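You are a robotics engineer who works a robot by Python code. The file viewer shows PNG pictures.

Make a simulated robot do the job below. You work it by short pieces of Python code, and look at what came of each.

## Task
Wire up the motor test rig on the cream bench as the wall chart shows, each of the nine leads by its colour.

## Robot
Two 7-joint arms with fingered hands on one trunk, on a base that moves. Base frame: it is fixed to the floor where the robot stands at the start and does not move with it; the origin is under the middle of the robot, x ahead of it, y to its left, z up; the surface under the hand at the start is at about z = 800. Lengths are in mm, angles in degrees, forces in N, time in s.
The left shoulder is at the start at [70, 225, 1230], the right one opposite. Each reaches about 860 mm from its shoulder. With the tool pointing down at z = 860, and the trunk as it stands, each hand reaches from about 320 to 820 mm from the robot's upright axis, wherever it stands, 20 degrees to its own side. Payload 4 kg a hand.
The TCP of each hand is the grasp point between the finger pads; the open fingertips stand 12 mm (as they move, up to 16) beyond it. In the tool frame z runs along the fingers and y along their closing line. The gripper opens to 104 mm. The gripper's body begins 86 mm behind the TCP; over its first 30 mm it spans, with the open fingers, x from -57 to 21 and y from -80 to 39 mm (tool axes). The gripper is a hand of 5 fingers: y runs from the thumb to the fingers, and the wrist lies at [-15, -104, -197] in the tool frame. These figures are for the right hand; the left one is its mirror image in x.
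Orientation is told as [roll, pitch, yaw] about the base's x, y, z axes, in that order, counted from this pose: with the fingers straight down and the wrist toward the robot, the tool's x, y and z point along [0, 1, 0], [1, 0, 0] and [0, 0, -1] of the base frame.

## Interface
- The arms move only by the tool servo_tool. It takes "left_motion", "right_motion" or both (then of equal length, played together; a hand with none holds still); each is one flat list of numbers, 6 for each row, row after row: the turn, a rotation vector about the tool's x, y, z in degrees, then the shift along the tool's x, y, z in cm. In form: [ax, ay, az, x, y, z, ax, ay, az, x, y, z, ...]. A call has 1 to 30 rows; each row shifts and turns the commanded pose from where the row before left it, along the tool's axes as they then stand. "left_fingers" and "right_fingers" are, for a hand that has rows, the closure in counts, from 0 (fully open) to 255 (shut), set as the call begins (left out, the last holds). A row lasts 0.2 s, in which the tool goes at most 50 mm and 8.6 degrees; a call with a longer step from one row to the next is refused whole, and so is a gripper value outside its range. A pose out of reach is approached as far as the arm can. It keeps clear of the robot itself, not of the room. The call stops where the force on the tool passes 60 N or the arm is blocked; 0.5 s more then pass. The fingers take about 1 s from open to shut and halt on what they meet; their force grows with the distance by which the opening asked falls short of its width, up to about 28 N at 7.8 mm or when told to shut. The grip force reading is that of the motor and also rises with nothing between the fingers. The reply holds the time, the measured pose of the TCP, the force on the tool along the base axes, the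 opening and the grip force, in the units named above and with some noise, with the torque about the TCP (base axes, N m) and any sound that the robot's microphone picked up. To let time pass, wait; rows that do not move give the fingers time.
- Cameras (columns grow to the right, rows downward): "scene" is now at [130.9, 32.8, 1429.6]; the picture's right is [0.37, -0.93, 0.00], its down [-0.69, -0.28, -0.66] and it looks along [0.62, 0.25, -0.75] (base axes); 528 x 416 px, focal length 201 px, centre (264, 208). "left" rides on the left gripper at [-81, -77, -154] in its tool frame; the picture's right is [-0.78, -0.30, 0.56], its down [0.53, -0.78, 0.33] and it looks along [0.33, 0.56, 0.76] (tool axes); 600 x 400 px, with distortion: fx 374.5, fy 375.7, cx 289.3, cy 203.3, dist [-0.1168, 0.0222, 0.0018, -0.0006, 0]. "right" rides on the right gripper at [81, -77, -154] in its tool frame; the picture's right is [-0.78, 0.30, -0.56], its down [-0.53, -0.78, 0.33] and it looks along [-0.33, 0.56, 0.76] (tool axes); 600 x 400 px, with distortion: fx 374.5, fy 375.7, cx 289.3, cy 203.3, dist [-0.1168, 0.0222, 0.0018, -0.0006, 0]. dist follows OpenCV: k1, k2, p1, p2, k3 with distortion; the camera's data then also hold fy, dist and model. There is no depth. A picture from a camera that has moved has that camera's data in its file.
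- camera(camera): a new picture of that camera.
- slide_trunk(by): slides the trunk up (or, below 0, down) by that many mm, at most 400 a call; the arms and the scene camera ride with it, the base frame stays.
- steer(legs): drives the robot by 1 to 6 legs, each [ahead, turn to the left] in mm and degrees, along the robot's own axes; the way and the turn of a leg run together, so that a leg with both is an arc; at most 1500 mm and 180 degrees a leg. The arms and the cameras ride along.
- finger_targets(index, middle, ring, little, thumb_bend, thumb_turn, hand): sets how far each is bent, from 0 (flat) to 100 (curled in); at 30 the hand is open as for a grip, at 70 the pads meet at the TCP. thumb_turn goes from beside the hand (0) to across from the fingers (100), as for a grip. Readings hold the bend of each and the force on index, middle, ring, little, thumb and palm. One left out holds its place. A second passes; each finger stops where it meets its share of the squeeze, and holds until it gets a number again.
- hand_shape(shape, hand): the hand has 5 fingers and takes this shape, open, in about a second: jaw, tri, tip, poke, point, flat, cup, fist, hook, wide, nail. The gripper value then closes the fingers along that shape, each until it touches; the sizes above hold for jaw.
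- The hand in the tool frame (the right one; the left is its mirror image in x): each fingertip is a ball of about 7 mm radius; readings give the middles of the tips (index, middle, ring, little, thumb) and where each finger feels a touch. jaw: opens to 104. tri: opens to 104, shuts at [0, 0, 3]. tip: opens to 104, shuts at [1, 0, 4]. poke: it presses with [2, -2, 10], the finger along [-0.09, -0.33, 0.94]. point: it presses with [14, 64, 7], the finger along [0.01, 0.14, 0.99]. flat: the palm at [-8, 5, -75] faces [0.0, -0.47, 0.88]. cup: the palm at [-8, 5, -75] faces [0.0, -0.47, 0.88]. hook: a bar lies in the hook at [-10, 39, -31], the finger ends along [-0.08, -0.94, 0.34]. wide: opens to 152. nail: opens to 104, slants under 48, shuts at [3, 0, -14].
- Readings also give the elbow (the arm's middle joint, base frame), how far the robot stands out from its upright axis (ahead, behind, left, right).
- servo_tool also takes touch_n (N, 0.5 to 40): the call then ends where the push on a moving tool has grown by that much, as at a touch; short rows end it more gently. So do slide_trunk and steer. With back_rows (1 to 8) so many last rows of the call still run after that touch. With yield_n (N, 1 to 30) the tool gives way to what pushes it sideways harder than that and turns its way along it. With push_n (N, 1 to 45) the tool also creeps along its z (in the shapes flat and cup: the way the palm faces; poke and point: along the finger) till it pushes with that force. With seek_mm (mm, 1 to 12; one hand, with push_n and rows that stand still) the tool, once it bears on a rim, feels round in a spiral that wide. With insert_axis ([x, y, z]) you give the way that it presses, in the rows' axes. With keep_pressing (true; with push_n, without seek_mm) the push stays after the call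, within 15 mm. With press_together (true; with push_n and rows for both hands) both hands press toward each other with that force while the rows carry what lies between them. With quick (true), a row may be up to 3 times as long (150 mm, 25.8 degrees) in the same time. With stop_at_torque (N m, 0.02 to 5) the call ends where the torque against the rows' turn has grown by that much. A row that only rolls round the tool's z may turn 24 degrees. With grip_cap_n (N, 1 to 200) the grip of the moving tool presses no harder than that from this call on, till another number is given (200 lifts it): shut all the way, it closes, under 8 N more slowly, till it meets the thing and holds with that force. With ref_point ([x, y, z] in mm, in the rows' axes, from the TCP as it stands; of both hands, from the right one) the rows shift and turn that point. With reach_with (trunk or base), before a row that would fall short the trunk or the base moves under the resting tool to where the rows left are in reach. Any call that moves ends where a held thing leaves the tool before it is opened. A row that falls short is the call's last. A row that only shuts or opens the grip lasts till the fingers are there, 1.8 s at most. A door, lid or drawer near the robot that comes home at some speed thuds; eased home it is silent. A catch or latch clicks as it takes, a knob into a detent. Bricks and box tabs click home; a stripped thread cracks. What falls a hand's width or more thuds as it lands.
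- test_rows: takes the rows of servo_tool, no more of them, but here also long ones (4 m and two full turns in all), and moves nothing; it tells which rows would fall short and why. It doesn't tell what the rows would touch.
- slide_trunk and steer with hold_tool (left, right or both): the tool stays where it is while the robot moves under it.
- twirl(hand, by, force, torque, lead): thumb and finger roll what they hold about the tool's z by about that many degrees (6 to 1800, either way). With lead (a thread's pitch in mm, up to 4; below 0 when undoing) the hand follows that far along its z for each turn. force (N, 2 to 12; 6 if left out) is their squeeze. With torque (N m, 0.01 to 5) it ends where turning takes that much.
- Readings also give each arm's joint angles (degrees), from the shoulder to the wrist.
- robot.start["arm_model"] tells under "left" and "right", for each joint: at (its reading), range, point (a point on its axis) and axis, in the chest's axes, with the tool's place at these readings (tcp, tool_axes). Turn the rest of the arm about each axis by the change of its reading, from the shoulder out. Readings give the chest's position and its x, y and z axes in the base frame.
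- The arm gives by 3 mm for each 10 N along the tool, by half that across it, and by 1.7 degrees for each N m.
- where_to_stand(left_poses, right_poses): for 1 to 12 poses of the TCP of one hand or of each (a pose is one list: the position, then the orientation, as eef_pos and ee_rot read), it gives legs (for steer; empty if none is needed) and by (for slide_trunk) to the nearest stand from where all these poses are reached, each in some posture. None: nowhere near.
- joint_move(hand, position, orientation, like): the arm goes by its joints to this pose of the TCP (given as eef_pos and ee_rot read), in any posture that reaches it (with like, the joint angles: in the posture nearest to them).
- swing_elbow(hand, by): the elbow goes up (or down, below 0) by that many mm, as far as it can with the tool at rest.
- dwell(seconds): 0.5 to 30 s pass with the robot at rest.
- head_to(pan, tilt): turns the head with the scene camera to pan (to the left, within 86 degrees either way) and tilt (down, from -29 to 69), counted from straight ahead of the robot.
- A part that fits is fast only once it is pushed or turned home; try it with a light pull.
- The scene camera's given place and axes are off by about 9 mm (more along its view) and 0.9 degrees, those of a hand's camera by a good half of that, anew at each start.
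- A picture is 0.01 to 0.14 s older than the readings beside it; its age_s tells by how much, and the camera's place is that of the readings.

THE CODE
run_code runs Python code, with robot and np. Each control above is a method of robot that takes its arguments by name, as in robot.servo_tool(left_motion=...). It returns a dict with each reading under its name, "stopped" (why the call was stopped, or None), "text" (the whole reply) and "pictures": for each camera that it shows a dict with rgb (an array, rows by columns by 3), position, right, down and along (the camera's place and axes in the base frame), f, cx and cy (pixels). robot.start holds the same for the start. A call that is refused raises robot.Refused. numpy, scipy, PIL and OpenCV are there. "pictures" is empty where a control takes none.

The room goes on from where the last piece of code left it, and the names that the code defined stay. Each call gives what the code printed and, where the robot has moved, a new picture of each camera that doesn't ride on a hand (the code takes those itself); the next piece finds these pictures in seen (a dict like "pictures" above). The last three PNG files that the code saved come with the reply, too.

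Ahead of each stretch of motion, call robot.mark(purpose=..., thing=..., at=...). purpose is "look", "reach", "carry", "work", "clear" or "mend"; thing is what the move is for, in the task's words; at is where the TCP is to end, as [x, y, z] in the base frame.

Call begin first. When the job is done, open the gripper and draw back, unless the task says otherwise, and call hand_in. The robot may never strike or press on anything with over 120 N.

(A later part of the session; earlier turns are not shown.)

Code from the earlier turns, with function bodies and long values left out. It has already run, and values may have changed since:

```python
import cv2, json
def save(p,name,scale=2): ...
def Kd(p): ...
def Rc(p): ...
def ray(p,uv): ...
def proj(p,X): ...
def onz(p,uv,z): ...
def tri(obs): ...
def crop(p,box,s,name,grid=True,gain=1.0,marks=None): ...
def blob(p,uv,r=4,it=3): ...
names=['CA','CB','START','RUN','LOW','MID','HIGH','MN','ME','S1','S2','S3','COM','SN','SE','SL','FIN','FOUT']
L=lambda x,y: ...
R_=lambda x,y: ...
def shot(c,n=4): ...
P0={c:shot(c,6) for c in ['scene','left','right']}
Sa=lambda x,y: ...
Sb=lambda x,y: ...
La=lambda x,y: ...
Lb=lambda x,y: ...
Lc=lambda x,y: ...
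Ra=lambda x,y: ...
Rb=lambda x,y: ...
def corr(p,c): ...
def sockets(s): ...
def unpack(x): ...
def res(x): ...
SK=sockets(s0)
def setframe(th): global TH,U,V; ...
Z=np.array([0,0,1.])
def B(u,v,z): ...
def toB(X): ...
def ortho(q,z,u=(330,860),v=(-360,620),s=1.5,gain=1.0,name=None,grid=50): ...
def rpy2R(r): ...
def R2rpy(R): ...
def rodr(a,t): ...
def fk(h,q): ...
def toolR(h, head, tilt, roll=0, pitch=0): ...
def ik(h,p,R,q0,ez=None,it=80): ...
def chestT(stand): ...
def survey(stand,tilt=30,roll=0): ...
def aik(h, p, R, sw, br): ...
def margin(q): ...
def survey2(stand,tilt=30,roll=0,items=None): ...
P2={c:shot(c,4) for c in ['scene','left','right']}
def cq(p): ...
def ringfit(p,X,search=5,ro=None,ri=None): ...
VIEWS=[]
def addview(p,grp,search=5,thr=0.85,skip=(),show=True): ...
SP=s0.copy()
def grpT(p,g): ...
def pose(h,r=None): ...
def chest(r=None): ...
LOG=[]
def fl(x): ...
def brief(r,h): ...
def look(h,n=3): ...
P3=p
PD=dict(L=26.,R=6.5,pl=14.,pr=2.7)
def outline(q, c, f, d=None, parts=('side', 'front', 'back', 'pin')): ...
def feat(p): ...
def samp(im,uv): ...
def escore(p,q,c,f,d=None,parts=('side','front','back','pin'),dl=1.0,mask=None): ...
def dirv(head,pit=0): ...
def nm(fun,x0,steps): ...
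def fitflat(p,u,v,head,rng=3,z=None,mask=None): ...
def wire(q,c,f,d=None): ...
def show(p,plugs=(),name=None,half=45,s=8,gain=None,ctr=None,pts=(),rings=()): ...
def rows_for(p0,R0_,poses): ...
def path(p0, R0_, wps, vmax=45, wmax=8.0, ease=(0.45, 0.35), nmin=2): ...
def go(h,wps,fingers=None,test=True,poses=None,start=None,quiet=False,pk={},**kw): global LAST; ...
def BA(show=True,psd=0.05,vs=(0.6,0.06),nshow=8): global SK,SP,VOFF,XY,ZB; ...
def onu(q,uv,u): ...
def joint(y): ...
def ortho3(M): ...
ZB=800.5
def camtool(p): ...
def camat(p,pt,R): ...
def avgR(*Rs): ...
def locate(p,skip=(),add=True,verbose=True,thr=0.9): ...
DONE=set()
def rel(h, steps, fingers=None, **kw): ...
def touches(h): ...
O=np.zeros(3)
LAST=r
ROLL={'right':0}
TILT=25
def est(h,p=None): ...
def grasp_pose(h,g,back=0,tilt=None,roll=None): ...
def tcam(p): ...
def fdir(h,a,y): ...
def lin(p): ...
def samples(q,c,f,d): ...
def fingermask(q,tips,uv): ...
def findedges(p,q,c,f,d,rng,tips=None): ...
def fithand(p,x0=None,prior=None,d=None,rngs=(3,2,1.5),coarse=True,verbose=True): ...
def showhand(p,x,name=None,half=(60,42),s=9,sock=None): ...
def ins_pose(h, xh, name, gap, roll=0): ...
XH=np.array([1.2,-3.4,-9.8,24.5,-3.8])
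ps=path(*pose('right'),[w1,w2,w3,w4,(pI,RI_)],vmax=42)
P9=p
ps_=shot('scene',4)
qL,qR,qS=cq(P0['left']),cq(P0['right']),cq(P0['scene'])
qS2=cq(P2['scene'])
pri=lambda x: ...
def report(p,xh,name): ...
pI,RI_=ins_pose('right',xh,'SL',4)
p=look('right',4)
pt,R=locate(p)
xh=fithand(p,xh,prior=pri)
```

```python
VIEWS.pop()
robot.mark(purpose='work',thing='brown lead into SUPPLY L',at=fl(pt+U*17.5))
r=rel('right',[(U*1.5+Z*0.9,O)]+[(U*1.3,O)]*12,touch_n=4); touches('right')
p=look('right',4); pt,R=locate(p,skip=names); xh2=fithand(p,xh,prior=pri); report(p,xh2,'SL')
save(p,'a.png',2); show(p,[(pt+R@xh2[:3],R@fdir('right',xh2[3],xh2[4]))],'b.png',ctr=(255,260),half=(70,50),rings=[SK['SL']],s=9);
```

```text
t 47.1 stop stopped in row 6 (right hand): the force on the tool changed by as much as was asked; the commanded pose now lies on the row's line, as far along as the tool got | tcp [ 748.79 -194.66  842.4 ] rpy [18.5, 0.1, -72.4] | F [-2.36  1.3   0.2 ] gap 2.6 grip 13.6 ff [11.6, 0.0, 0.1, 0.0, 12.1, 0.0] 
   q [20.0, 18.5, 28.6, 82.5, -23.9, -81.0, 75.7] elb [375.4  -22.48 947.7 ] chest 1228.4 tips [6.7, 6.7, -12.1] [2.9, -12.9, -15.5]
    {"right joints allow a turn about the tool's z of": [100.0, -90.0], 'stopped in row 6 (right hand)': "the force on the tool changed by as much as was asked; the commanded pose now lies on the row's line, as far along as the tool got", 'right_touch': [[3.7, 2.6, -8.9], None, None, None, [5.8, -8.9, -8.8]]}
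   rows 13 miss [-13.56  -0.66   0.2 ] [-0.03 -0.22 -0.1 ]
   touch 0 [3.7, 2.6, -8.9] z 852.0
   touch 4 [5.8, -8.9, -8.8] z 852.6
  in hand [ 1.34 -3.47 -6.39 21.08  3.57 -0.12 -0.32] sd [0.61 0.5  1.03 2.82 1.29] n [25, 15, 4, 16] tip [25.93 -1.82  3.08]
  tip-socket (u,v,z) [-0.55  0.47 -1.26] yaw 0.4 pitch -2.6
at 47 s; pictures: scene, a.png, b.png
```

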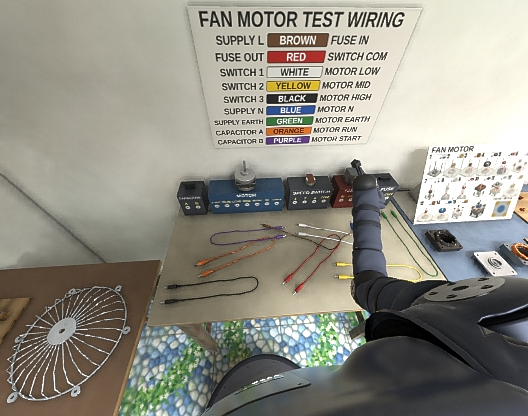

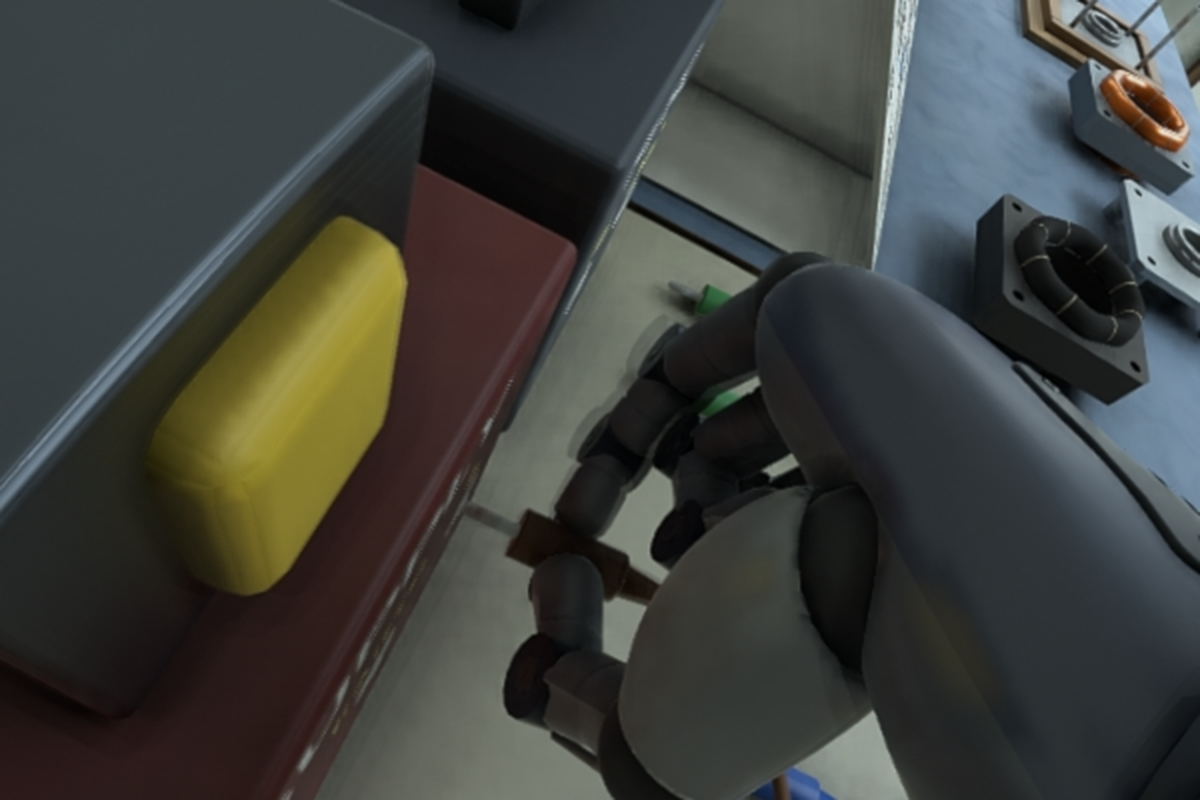

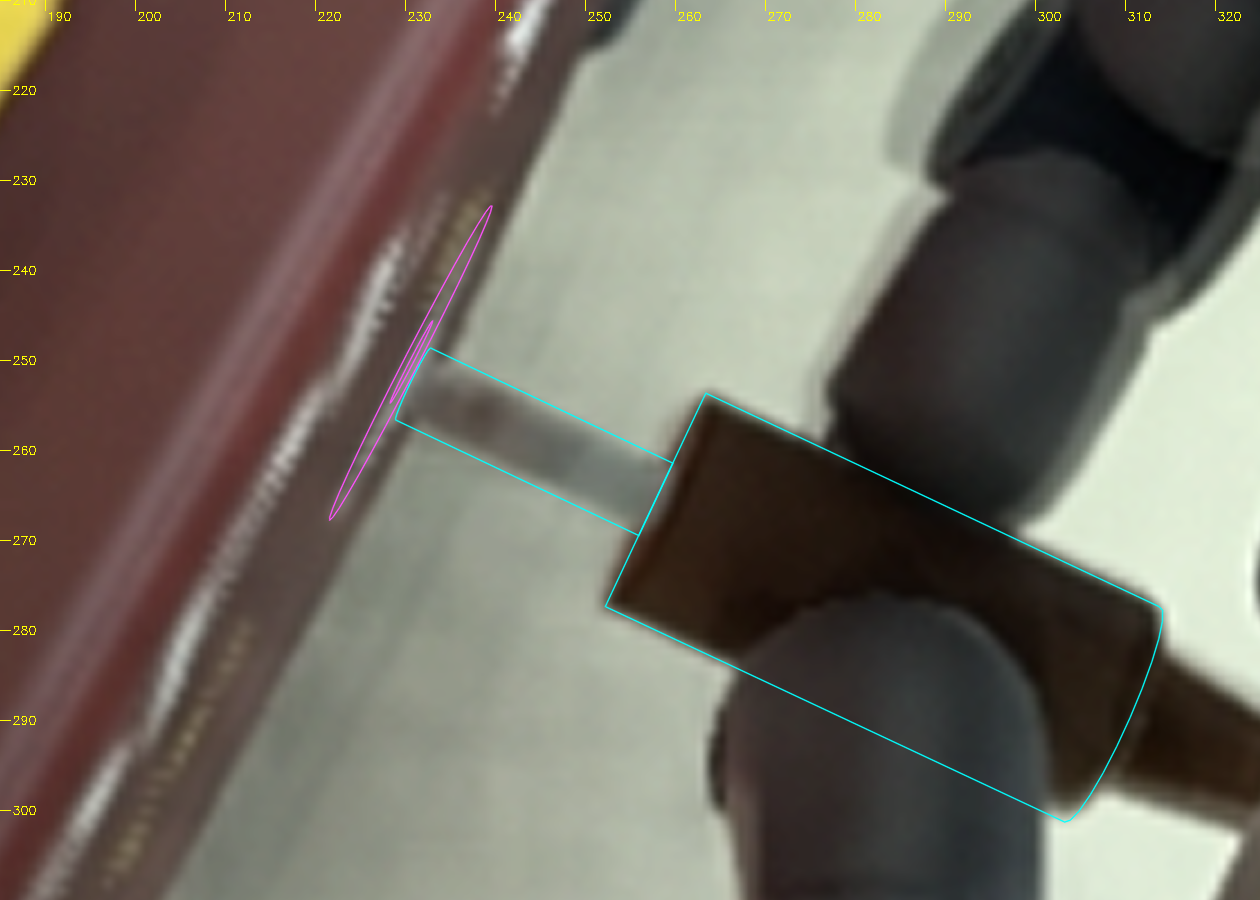

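```python
def shot(c,n=4):
    fr=[robot.camera(camera=c)['pictures'][c] for i in range(n)]
    A=np.array([f['rgb'] for f in fr],float); k=int(np.argmin([f['age_s'] for f in fr]))
    d=[np.percentile(np.abs(cv2.blur(a-A[k],(5,5))).mean(2),99.8) for a in A]
    keep=[i for i in range(n) if d[i]<5]
    p=dict(fr[k]); p['rgbf']=A[keep].mean(0); p['rgb']=np.clip(p['rgbf']+0.5,0,255).astype(np.uint8); p['cam']=c; p['kept']=len(keep)
    return p
ax=fl(pose('right')[1].T@U)
r=rel('right',[(O,O)]*3,push_n=7,seek_mm=3,insert_axis=ax); touches('right')
p=look('right',4); print(p['kept']); pt,R=locate(p,skip=names); xh2=fithand(p,xh,prior=pri); report(p,xh2,'SL')
save(p,'a.png',2); show(p,[(pt+R@xh2[:3],R@fdir('right',xh2[3],xh2[4]))],'b.png',ctr=(255,260),half=(70,50),rings=[SK['SL']],s=9);
```

```text
t 53.1 stop stopped in row 3 (right hand): it sank and bears again, or is held from two sides; the commanded pose is now the measured one | tcp [ 757.9  -196.16  841.3 ] rpy [17.8, 0.4, -73.0] | F [-3.42 -0.09  0.5 ] gap 2.1 grip 14.2 ff [14.0, 0.0, 0.0, 0.0, 14.4, 0.0] 
   q [22.3, 19.0, 28.2, 79.3, -24.9, -80.9, 76.1] elb [390.08 -20.1  947.5 ] chest 1228.8 tips [3.5, 7.0, -13.0] [2.9, -12.9, -15.5]
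    {"right joints allow a turn about the tool's z of": [90.0, -100.0], 'the right tool went since the first touch': [8.7, 0.3, -0.6], 'stopped in row 3 (right hand)': 'it sank and bears again, or is held from two sides; the commanded pose is now the measured one', 'left_mean force': [0.01, -0.05, 0.02], 'right_mean force': [-3.36, -1.06, -0.53], 'right_touch': [[1.1, 3.1, -8.9], None, None, None, [0.7, -8.0, -9.1]]}
   rows 3 miss [ 9.1 -1.5 -1.1] [ 0.08  0.76 -0.6 ]
   touch 0 [1.1, 3.1, -8.9] z 850.1
   touch 4 [0.7, -8.0, -9.1] z 850.2
3
  in hand [ 0.   -3.15 -5.63 19.79  1.35 -0.13 -0.21] sd [0.64 0.51 1.02 2.24 1.08] n [23, 15, 8, 4] tip [24.84 -2.53  3.31]
  tip-socket (u,v,z) [ 7.01 -0.44 -2.52] yaw 1.9 pitch -2.1
at 53 s; pictures: scene, a.png, b.png
```

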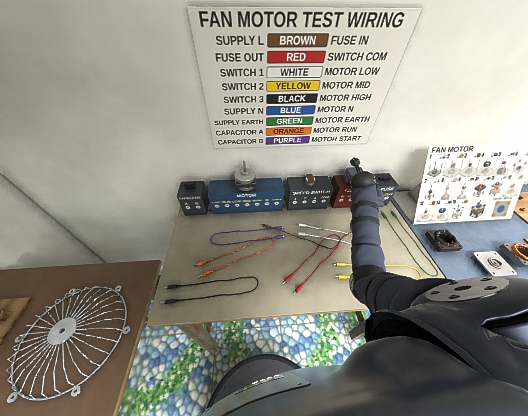

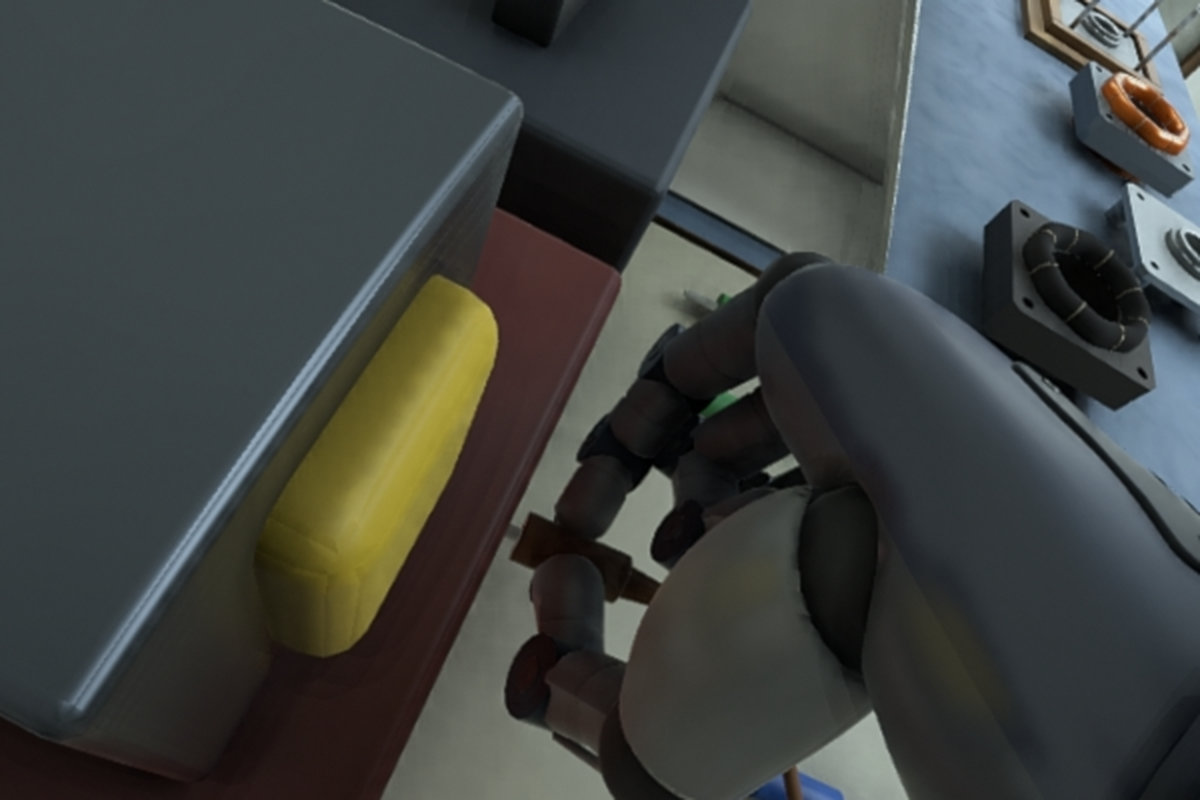

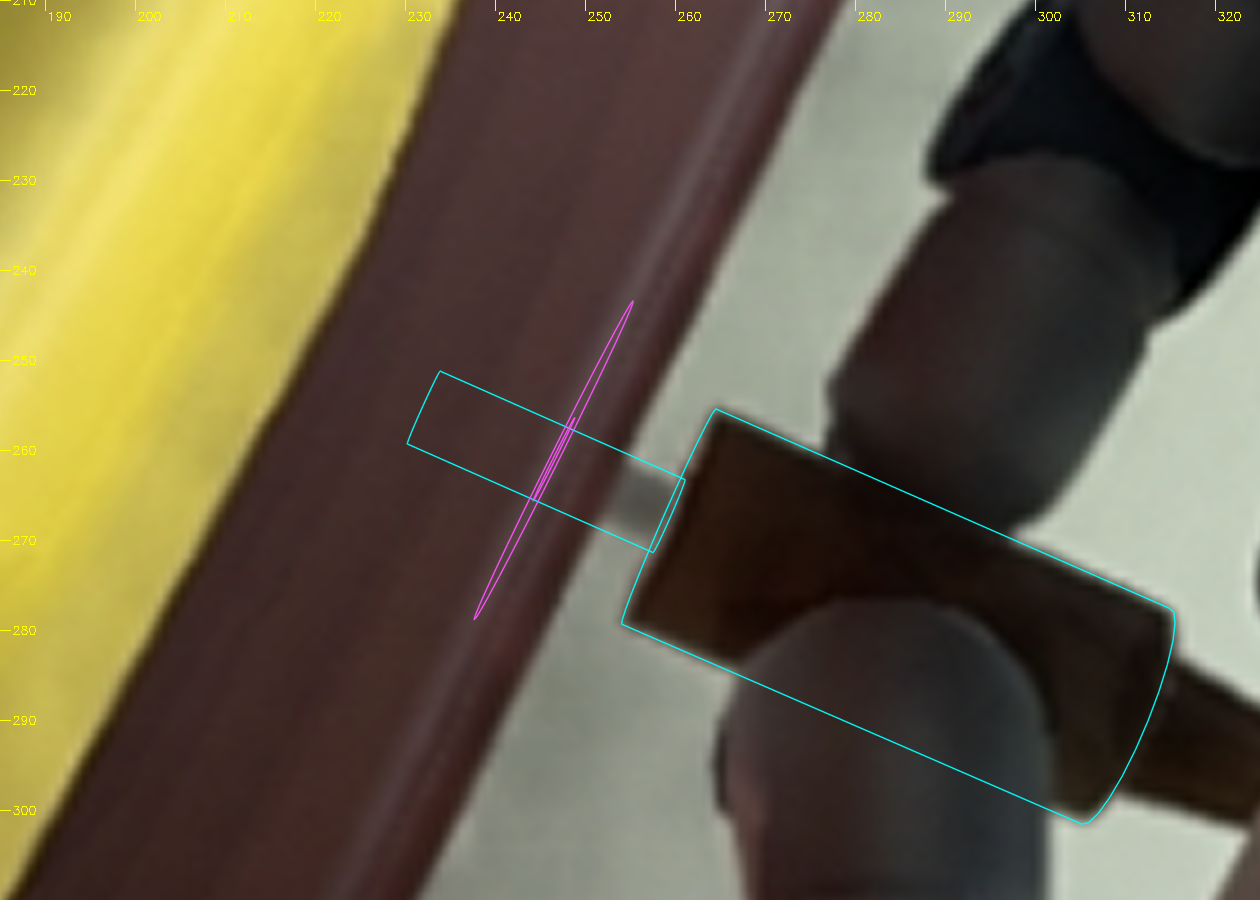

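```python
print('torque',LAST['right_ft_torque'])
r=rel('right',[(U*1.2,O)]*10,touch_n=12,grip_cap_n=24,fingers=255); touches('right'); print('torque',LAST['right_ft_torque']); print([l for l in r['text'].split('\n') if 'sound' in l or 'click' in l])
p=look('right',4); print(p['kept']); pt,R=locate(p,skip=names); xh2=fithand(p,xh2,prior=pri); report(p,xh2,'SL')
save(p,'a.png',2); show(p,[(pt+R@xh2[:3],R@fdir('right',xh2[3],xh2[4]))],'b.png',ctr=(275,270),half=(70,50),rings=[SK['SL']],s=9);
```

```text
torque [0.02, -0.01, -0.02]
t 55.4 stop stopped in row 9 (right hand): the force on the tool changed by as much as was asked; the commanded pose now lies on the row's line, as far along as the tool got | tcp [ 760.43 -194.21  842.  ] rpy [17.7, 0.3, -73.1] | F [-5.53  0.12 -0.3 ] gap 2.1 grip 23.7 ff [23.5, 0.1, 0.0, 0.1, 24.8, 0.1] 
   q [23.0, 19.1, 28.0, 78.2, -25.3, -80.6, 76.3] elb [388.69 -22.84 948.7 ] chest 1228.8 tips [3.5, 7.0, -13.0] [1.4, -12.7, -15.4]
    {"right joints allow a turn about the tool's z of": [80.0, -180.0], 'stopped in row 9 (right hand)': "the force on the tool changed by as much as was asked; the commanded pose now lies on the row's line, as far along as the tool got", 'right_touch': [[2.8, 3.3, -9.7], None, None, None, [0.1, -8.4, -9.0]]}
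   rows 10 miss [-9.46  1.95  0.7 ] [-0.12  0.07 -0.1 ]
   touch 0 [2.8, 3.3, -9.7] z 852.1
   touch 4 [0.1, -8.4, -9.0] z 850.6
torque [0.02, -0.06, -0.04]
[]
2
  in hand [-2.88 -2.03 -3.83 15.32 -0.55 -0.13 -0.03] sd [0.79 0.65 1.3  1.81 0.92] n [22, 15, 8, 1] tip [22.58 -2.29  3.14]
  tip-socket (u,v,z) [ 7.23 -0.19 -3.63] yaw 3.7 pitch 2.4
at 55 s; pictures: scene, a.png, b.png
```

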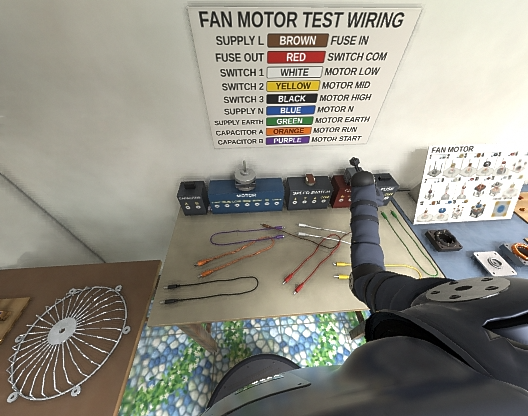

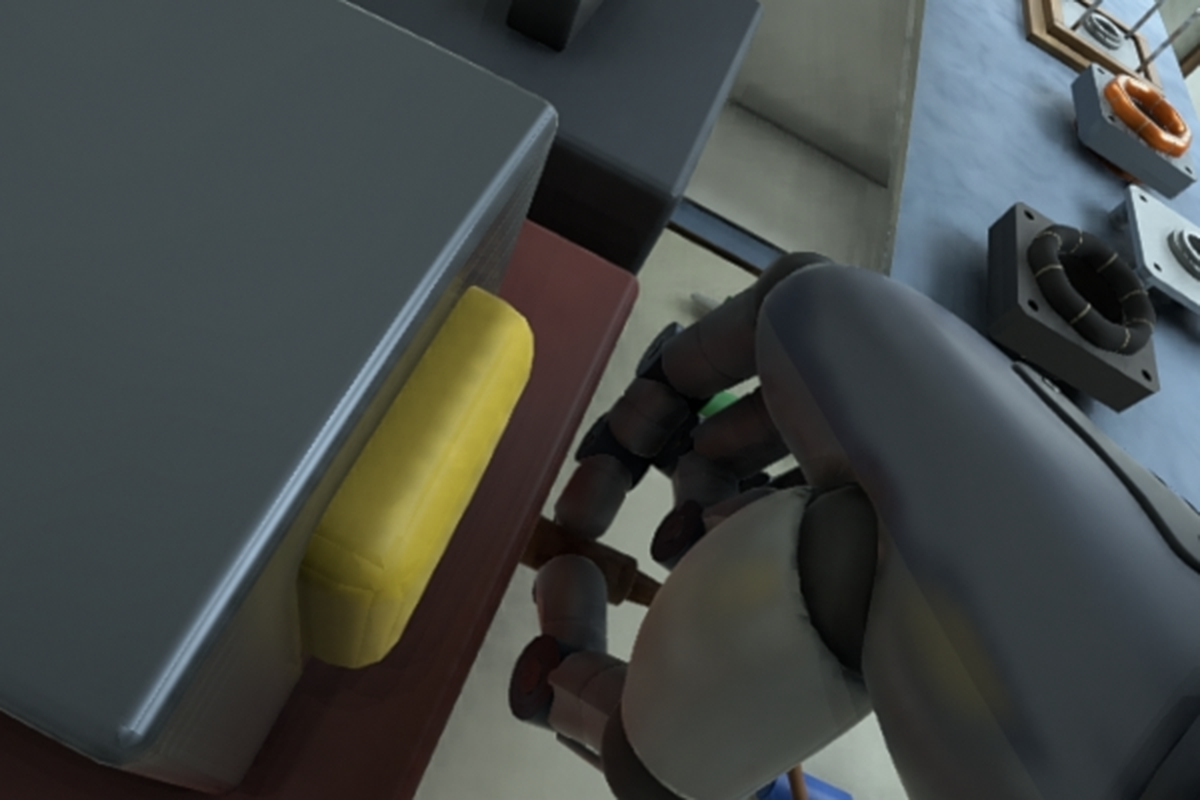

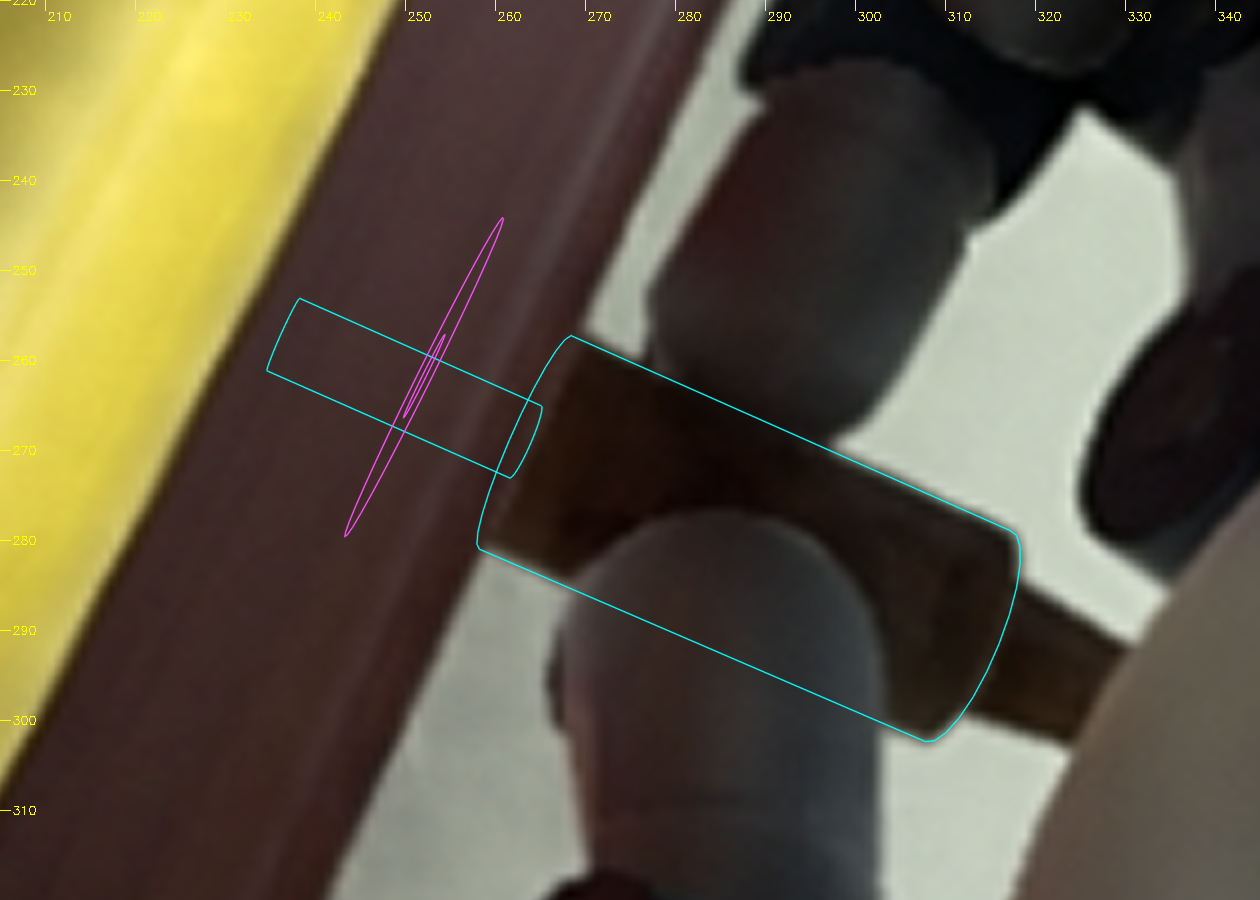

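```python
r=rel('right',[(U*1.5,O)]*11,touch_n=20); touches('right'); print('torque',LAST['right_ft_torque']); print(r['text'][-400:])
p=look('right',4); print(p['kept']); pt,R=locate(p,skip=names)
save(p,'a.png',2); show(p,[(SK['SL']-U*PD['L']/2,U)],'b.png',ctr=(285,270),half=(70,50),rings=[SK['SL']],s=9,gain=3);
```

```text
t 57.8 stop None | tcp [ 769.75 -194.43  842.3 ] rpy [17.4, 0.2, -73.5] | F [-24.17   2.61   2.8 ] gap 1.1 grip 24.0 ff [28.4, 0.0, 0.1, 0.0, 29.4, 0.0] 
   q [25.3, 19.6, 27.2, 74.5, -26.1, -79.8, 77.1] elb [401.21 -18.8  957.6 ] chest 1228.6 tips [3.5, 6.8, -11.6] [-2.3, -12.5, -14.6]
    {"right joints allow a turn about the tool's z of": [70.0, -160.0], 'heard': 'snap', 'right_touch': [[1.8, 2.8, -7.0], None, None, None, [-4.8, -8.1, -7.8]]}
   rows 11 miss [-7.19 -0.22  0.3 ] [-0.18  0.26 -0.4 ]
   touch 0 [1.8, 2.8, -7.0] z 849.5
   touch 4 [-4.8, -8.1, -7.8] z 848.3
torque [0.05, -0.22, -0.1]
.8, 77.1]
right_elbow: [394.2, 77.0, 957.6]
right joints allow a turn about the tool's z of: [70.0, -160.0]
trunk travel left (down, up): [-724.0, 216.0]
robot x, y, heading: [29.2, 258.8, 30.9]
stands out: [529.0, 270.0, 625.0, 671.0]
chest position: [24.4, 259.8, 1228.6]
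chest axes: [[0.8566, 0.516, 0.0034], [-0.516, 0.8566, -0.0021], [-0.004, 0.0, 1.0]]
head pan, tilt: [-21.9, 48.0]
heard: snap
1
at 58 s; pictures: scene, a.png, b.png
```

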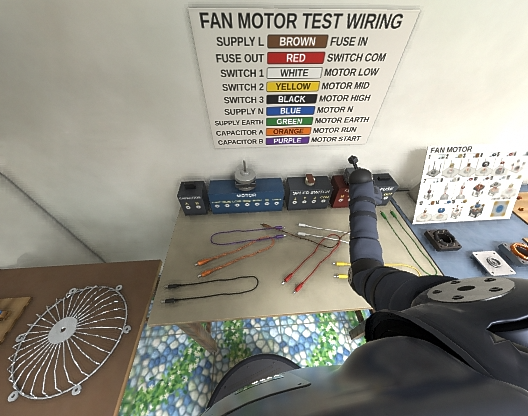

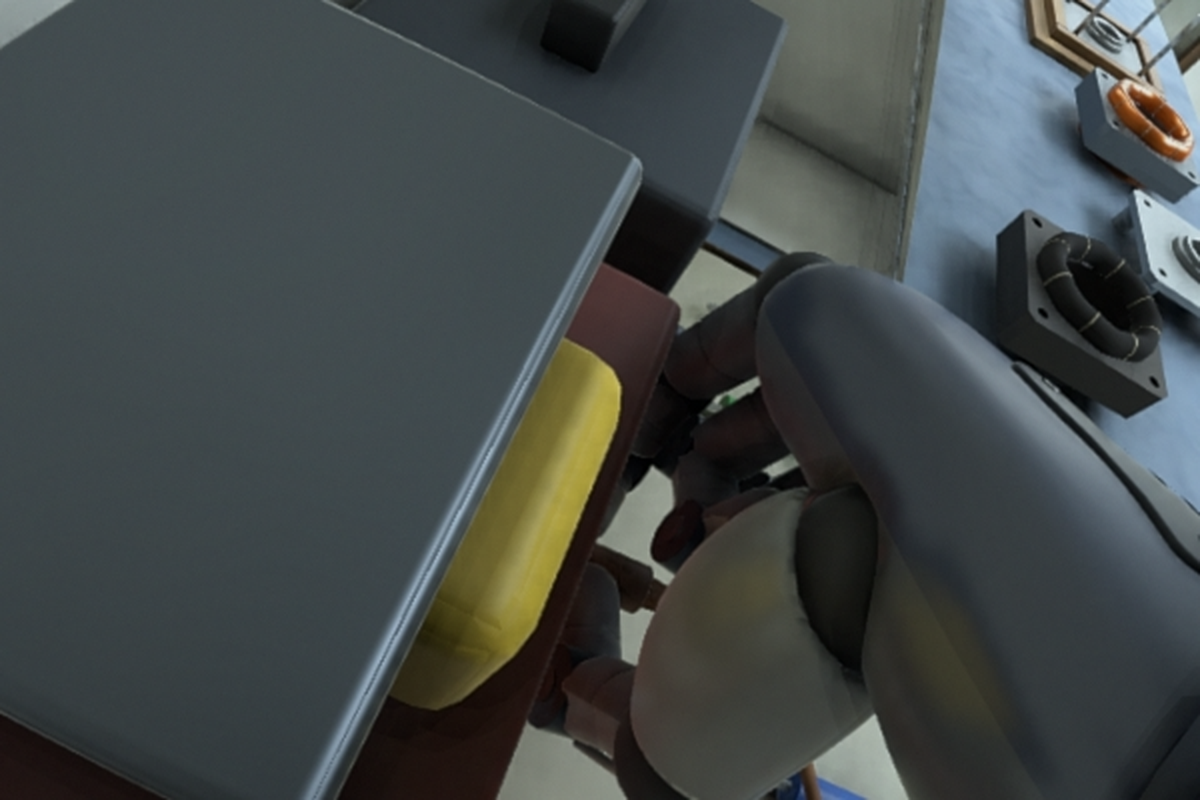

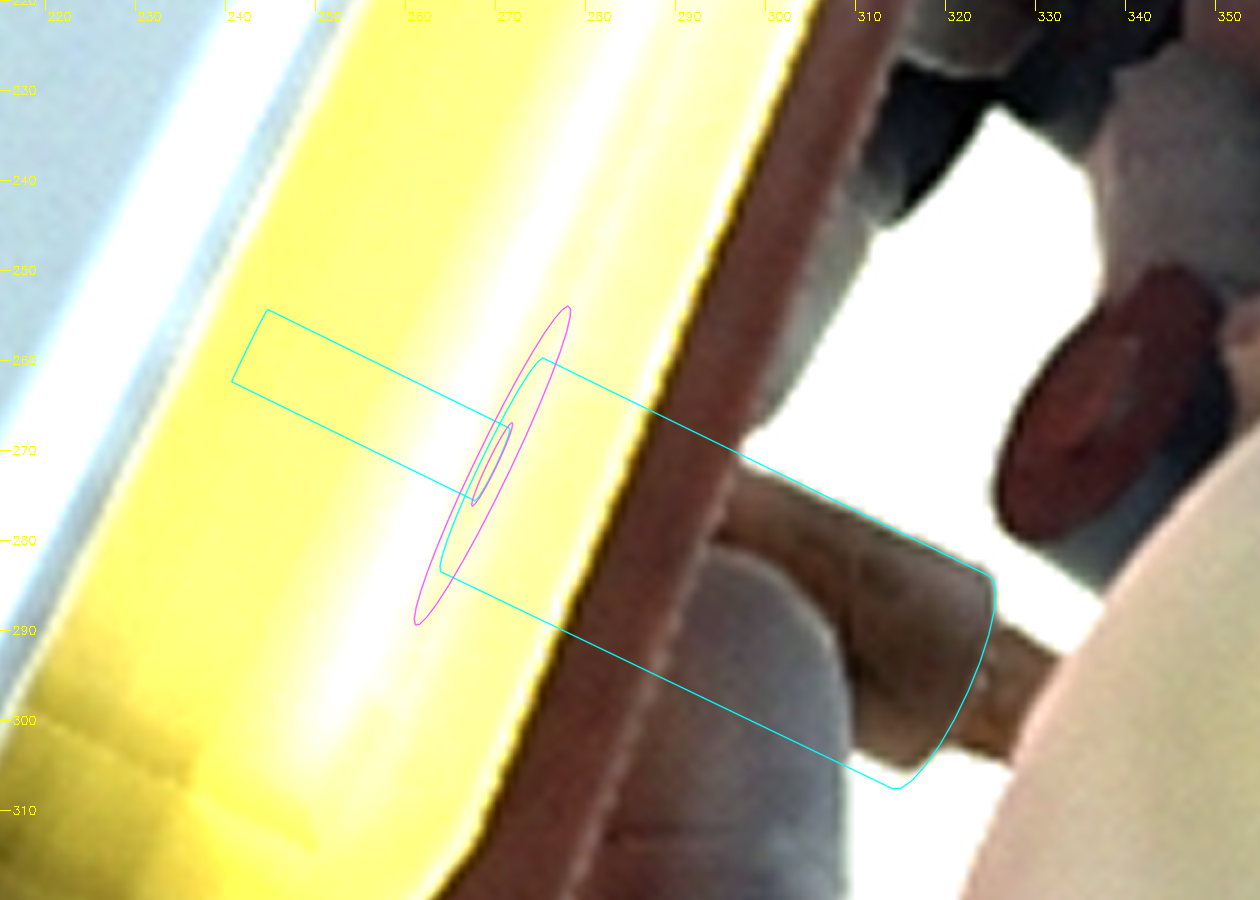

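```python
r=rel('right',[(-U*4,O)]*3+[(-U*2,O),(O,O),(O,O)]); touches('right')
p=look('right',3); pt,R=locate(p,skip=names)
show(p,[(SK['SL']-U*PD['L']/2,U)],'b.png',ctr=(285,270),half=(70,50),rings=[SK['SL']],s=9,gain=3);
```

```text
t 59.1 stop None | tcp [ 766.8  -196.38  842.1 ] rpy [17.8, 0.2, -73.0] | F [2.97 1.64 1.  ] gap 0.9 grip 23.9 ff [21.6, 0.0, 0.0, 0.0, 25.1, 0.1] 
   q [23.8, 19.3, 27.9, 77.1, -25.5, -80.1, 76.4] elb [395.46 -17.91 953.4 ] chest 1228.6 tips [3.5, 6.8, -11.6] [0.2, -13.1, -15.7]
    {"right joints allow a turn about the tool's z of": [80.0, -170.0], 'left_mean force': [-0.14, 0.06, -0.27], 'right_mean force': [2.93, 2.1, 0.96], 'right_touch': [[3.3, 3.8, -7.0], None, None, None, [-1.0, -7.8, -9.5]]}
   rows 6 miss [11.05 -1.96 -0.2 ] [ 0.12 -0.38  0.5 ]
   touch 0 [3.3, 3.8, -7.0] z 849.8
   touch 4 [-1.0, -7.8, -9.5] z 850.9
at 59 s; pictures: scene, b.png
```

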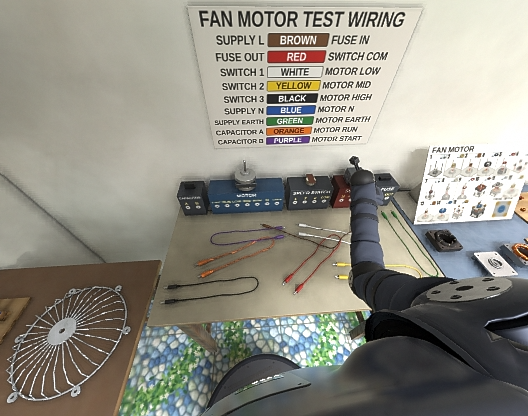

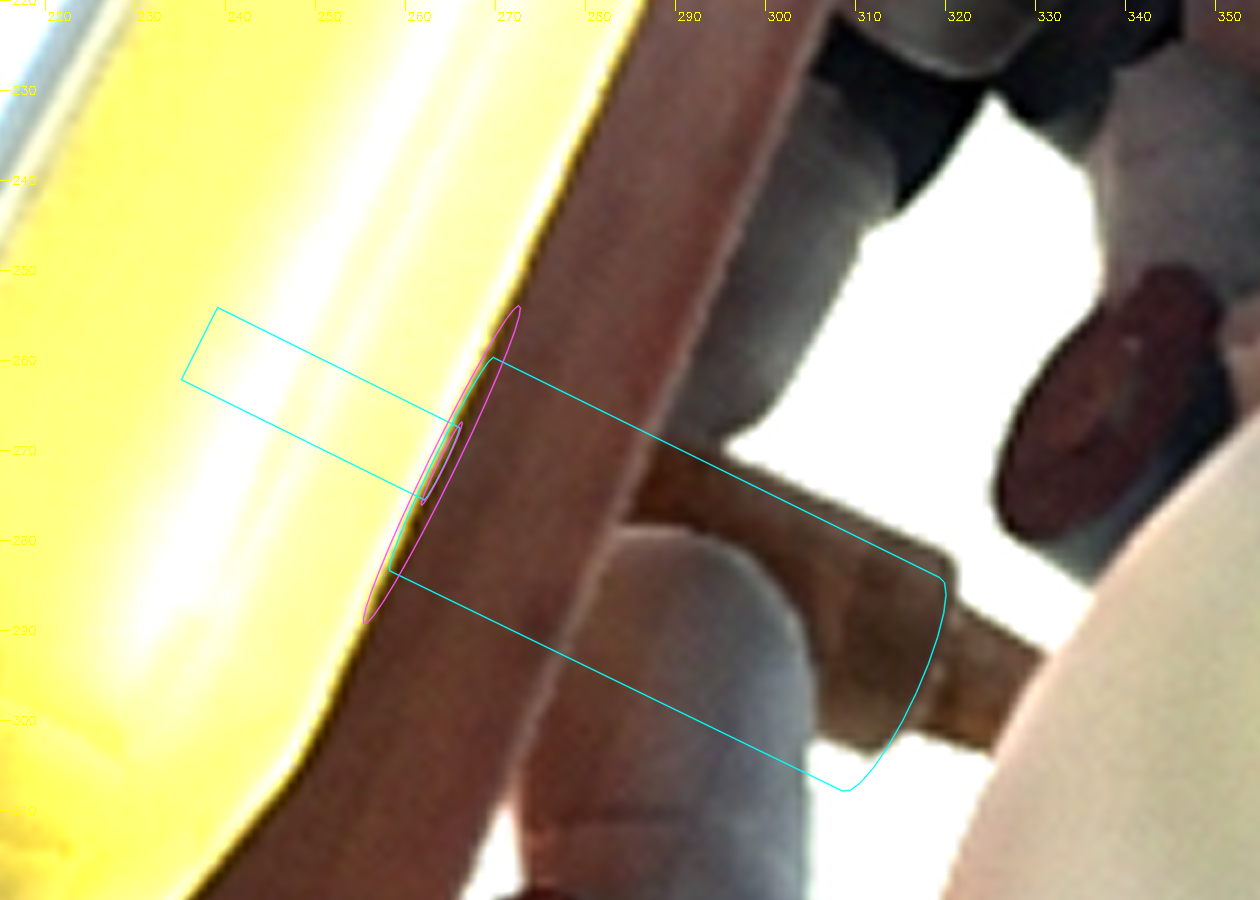

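```python
DONE.add('SL')
GAM=1.0
def lin(p):
    if p.get('ling')!=GAM:
        g=(np.clip(p['rgbf'],0,None)/100)**GAM*5/GAM; m=g.mean(2,keepdims=True); p['lin']=np.concatenate([(g-m)*2.0,m],2); p['ling']=GAM
    return p['lin']
print(len(LOG),[ (i,toB(l['tool'][0]).round(0).tolist()) for i,l in enumerate(LOG)][8:])
def reload(i):
    l=dict(LOG[i]); l['rgbf']=l['rgb'].astype(float); l.pop('lin',None); l.pop('ling',None); return l
import functools
def findedges(p,q,c,f,d,rng,tips=None):
    X,N,K=samples(q,c,f,d); a=proj(q,X); n=proj(q,X+N*0.5)-a; n/=np.linalg.norm(n,axis=1)[:,None]
    ts=np.arange(-rng,rng+.01,0.1); F=lin(p)
    pts=a[:,None]+ts[None,:,None]*n[:,None]; nn=np.repeat(n,len(ts),0); pts=pts.reshape(-1,2); tt=nn[:,::-1]*[1,-1]
    g=sum(samp(F,pts+nn*1.0+tt*k)-samp(F,pts-nn*1.0+tt*k) for k in(-0.7,0,0.7))/3
    g=np.linalg.norm(g,axis=1).reshape(len(a),-1)*np.exp(-(ts/(3*rng))**2)
    i=g.argmax(1); gm=g.max(1); ok=(i>0)&(i<len(ts)-1)&(gm>0.12*np.percentile(gm,80))
    if tips is not None: ok&=fingermask(q,tips,a)
    return a+ts[i][:,None]*n,n,ok,K
for GAM in (1.0,1.6,2.2):
    print('gamma',GAM)
    for i in range(9,16):
        l=reload(i); print(i,end=''); fithand(l,[1,-3,-8,20,2] if i>9 else [0.9,0.5,-10.3,25,0])
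```

```text
20 [(8, [689.0, 417.0, 828.0]), (9, [690.0, 418.0, 797.0]), (10, [689.0, 418.0, 796.0]), (11, [689.0, 419.0, 816.0]), (12, [688.0, 417.0, 852.0]), (13, [718.0, -197.0, 840.0]), (14, [745.0, -194.0, 841.0]), (15, [749.0, -195.0, 842.0]), (16, [758.0, -196.0, 841.0]), (17, [760.0, -194.0, 842.0]), (18, [770.0, -194.0, 842.0]), (19, [767.0, -196.0, 842.0])]
gamma 1.0
9  in hand [ 2.11  0.21 -9.94 25.17  0.01  0.16 -0.43] sd [0.67 0.58 1.07 3.08 1.45] n [39, 15, 4, 16] tip [26.01  0.21  1.29]
10  in hand [  2.58  -4.52 -11.17  26.9   -1.65  -0.04  -0.42] sd [0.59 0.52 1.01 3.02 1.36] n [24, 15, 6, 16] tip [26.11 -5.28  0.77]
11  in hand [ 1.08 -2.69 -7.81 25.63 -0.45 -0.21 -0.44] sd [0.62 0.51 0.97 3.17 1.46] n [23, 15, 8, 16] tip [24.88 -2.9   3.6 ]
12  in hand [ 1.94 -3.17 -8.15 22.2  -4.59 -0.1  -0.44] sd [0.91 0.75 1.46 2.96 1.37] n [24, 15, 8, 16] tip [26.3  -5.29  1.79]
13  in hand [ 3.31 -3.87 -7.89 20.11  4.9  -0.05 -0.37] sd [0.78 0.63 1.29 3.44 1.58] n [20, 15, 4, 16] tip [28.01 -1.62  1.15]
14  in hand [ 3.13 -4.12 -7.85 20.72  4.9  -0.04 -0.29] sd [0.78 0.63 1.29 3.52 1.64] n [18, 15, 4, 16] tip [27.74 -1.87  1.46]
15  in hand [ 1.76 -3.85 -7.33 24.13  4.84 -0.03 -0.32] sd [0.63 0.52 1.07 3.62 1.66] n [18, 13, 4, 16] tip [25.76 -1.62  3.43]
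gamma 1.6
9  in hand [ 1.74  0.55 -9.28 24.36 -0.45  0.15 -0.46] sd [0.74 0.64 1.17 3.26 1.51] n [40, 15, 4, 16] tip [25.79  0.34  1.61]
10  in hand [ 1.98 -3.92 -9.98 26.59 -1.85  0.   -0.46] sd [0.65 0.56 1.07 3.28 1.47] n [24, 15, 4, 16] tip [25.57 -4.77  1.83]
11  in hand [ 1.73 -3.59 -9.25 25.59 -1.17 -0.04 -0.09] sd [0.61 0.5  0.96 2.89 1.37] n [23, 15, 8, 9] tip [25.53 -4.13  2.15]
12  in hand [ 2.39 -3.63 -8.97 22.39 -4.98 -0.1  -0.21] sd [0.85 0.71 1.38 2.91 1.34] n [24, 15, 8, 10] tip [26.71 -5.92  1.05]
13  in hand [ 3.62 -4.17 -8.55 21.03  5.29 -0.01 -0.35] sd [0.75 0.61 1.25 3.62 1.67] n [17, 15, 4, 16] tip [28.16 -1.74  0.88]
14  in hand [ 3.28 -4.28 -8.2  22.07  5.43  0.01 -0.28] sd [0.69 0.55 1.14 3.65 1.69] n [17, 15, 4, 16] tip [27.64 -1.78  1.68]
15  in hand [ 2.25 -4.18 -8.04 22.75  4.06  0.   -0.3 ] sd [0.7  0.56 1.16 3.5  1.61] n [17, 14, 4, 16] tip [26.53 -2.31  2.14]
gamma 2.2
9  in hand [ 0.63  1.41 -7.79 28.66  1.57  0.2  -0.5 ] sd [0.52 0.49 0.95 3.61 1.71] n [37, 14, 4, 16] tip [23.79  2.14  4.87]
10  in hand [ 1.66 -3.72 -9.51 26.8  -1.39  0.03 -0.51] sd [0.66 0.57 1.09 3.51 1.55] n [13, 15, 4, 16] tip [25.22 -4.36  2.39]
11  in hand [ 2.1  -3.92 -9.93 24.96 -1.61 -0.03 -0.09] sd [0.63 0.52 1.   2.81 1.33] n [23, 15, 8, 9] tip [26.03 -4.66  1.2 ]
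12  in hand [ 2.74 -3.8  -9.54 21.89 -4.85 -0.01 -0.48] sd [0.87 0.72 1.4  2.89 1.3 ] n [16, 15, 8, 16] tip [27.14 -6.03  0.26]
13  in hand [ 4.   -4.49 -9.19 20.35  5.    0.01 -0.34] sd [0.79 0.64 1.31 3.6  1.67] n [17, 15, 4, 16] tip [28.66 -2.18 -0.05]
14  in hand [ 3.64 -4.57 -8.82 21.46  5.15  0.02 -0.27] sd [0.74 0.59 1.22 3.71 1.72] n [17, 15, 4, 16] tip [28.11 -2.2   0.8 ]
15  in hand [ 2.72 -4.55 -8.84 22.11  3.67  0.02 -0.29] sd [0.75 0.6  1.23 3.48 1.61] n [16, 14, 4, 16] tip [27.13 -2.87  1.07]
at 59 s; pictures: none, as the robot has not moved
```

```python
GAM=1.4
PC={'right':np.array([2.7,-0.6,-14.5])}
def grasp_pose(h,g,back=0,tilt=None,roll=None):
    R=toolR(h,g[2],TILT if tilt is None else tilt,ROLL[h] if roll is None else roll); c=B(g[0],g[1],ZB+9.7)-dirv(g[2])*back
    return c-R@PC[h],R
def hover(h,g,dist=60,**k):
    pg,Rg=grasp_pose(h,g,**k); return pg-Rg[:,2]*dist,Rg
OPEN=197
def release_rows(h):
    p,R=pose(h); a=p+U*1.0
    return [(a,R),(a,R),(a+Z*3,R),(a+Z*12-U*3,R)]
g=(698,213,62); ph,Rh=hover('right',g)
p0,R0_=pose('right'); rr=release_rows('right')
ps=rr+path(*rr[-1],[(p0+Z*50-U*35+V*15,toolR('right',8,22)),(B(670,60,895),toolR('right',45,25)),(ph,Rh)],ease=(0.5,0.35))
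robot.mark(purpose='clear',thing='brown lead in SUPPLY L',at=fl(rr[-1][0]))
r=go('right',None,poses=ps[:4],fingers=OPEN,grip_cap_n=5)
robot.mark(purpose='reach',thing='brown lead, second plug',at=fl(ph))
r=go('right',None,poses=ps[4:],start=ps[3])
p=look('right'); pt,R=locate(p); x,s_=fitflat(p,*g,rng=7); print(x,s_); save(p,'a.png',2)
show(p,[(B(x[0],x[1],ZB+PD['R']),dirv(x[2]))],'b.png',half=(70,60));
ps_=shot('scene',3); ortho(cq(ps_),ZB+4,u=(340,830),v=(-380,600),name='c.png');
```

```text
t 60.4 stop None | tcp [ 762.36 -195.61  853.8 ] rpy [17.6, 0.2, -73.1] | F [ 0.55  0.59 -0.2 ] gap 24.8 grip 0.0 ff [0.0, 0.0, 0.0, 0.0, 0.0, 0.0] 
   q [23.8, 19.2, 28.1, 79.4, -25.4, -82.2, 75.1] elb [394.87 -21.57 953.8 ] chest 1228.6 tips [3.1, 20.1, -12.5] [2.8, -21.1, -14.8]
    {"right joints allow a turn about the tool's z of": [90.0, -180.0]}
   rows 4 miss [-2.44  0.78 -0.3 ] [-0.06  0.19 -0.1 ]
t 63.4 stop None | tcp [685.31 195.88 852.4 ] rpy [25.1, -0.1, -14.4] | F [-0.32  0.8  -0.4 ] gap 23.6 grip 0.0 ff [0.1, 0.1, 0.1, 0.0, 0.0, 0.0] 
   q [7.7, 13.4, -11.9, 110.5, -6.8, -77.0, 68.7] elb [306.33  -1.37 911.3 ] chest 1229.6 tips [3.1, 20.1, -12.5] [2.3, -20.3, -15.2]
    {"right joints allow a turn about the tool's z of": [70.0, -70.0]}
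   rows 12 miss [-3.05  2.3   2.28] [ 0.07 -0.12 -0.14]
  rings ['LOW', 'MID', 'HIGH', 'MN', 'ME', 'S2', 'S3', 'COM'] shift [ 0.42 -0.    0.02] rot [-0.01 -0.    0.  ] res 0.12
[695.96 207.6   62.54] 1.9156096810863719
at 63 s; pictures: scene, a.png, b.png, c.png
```

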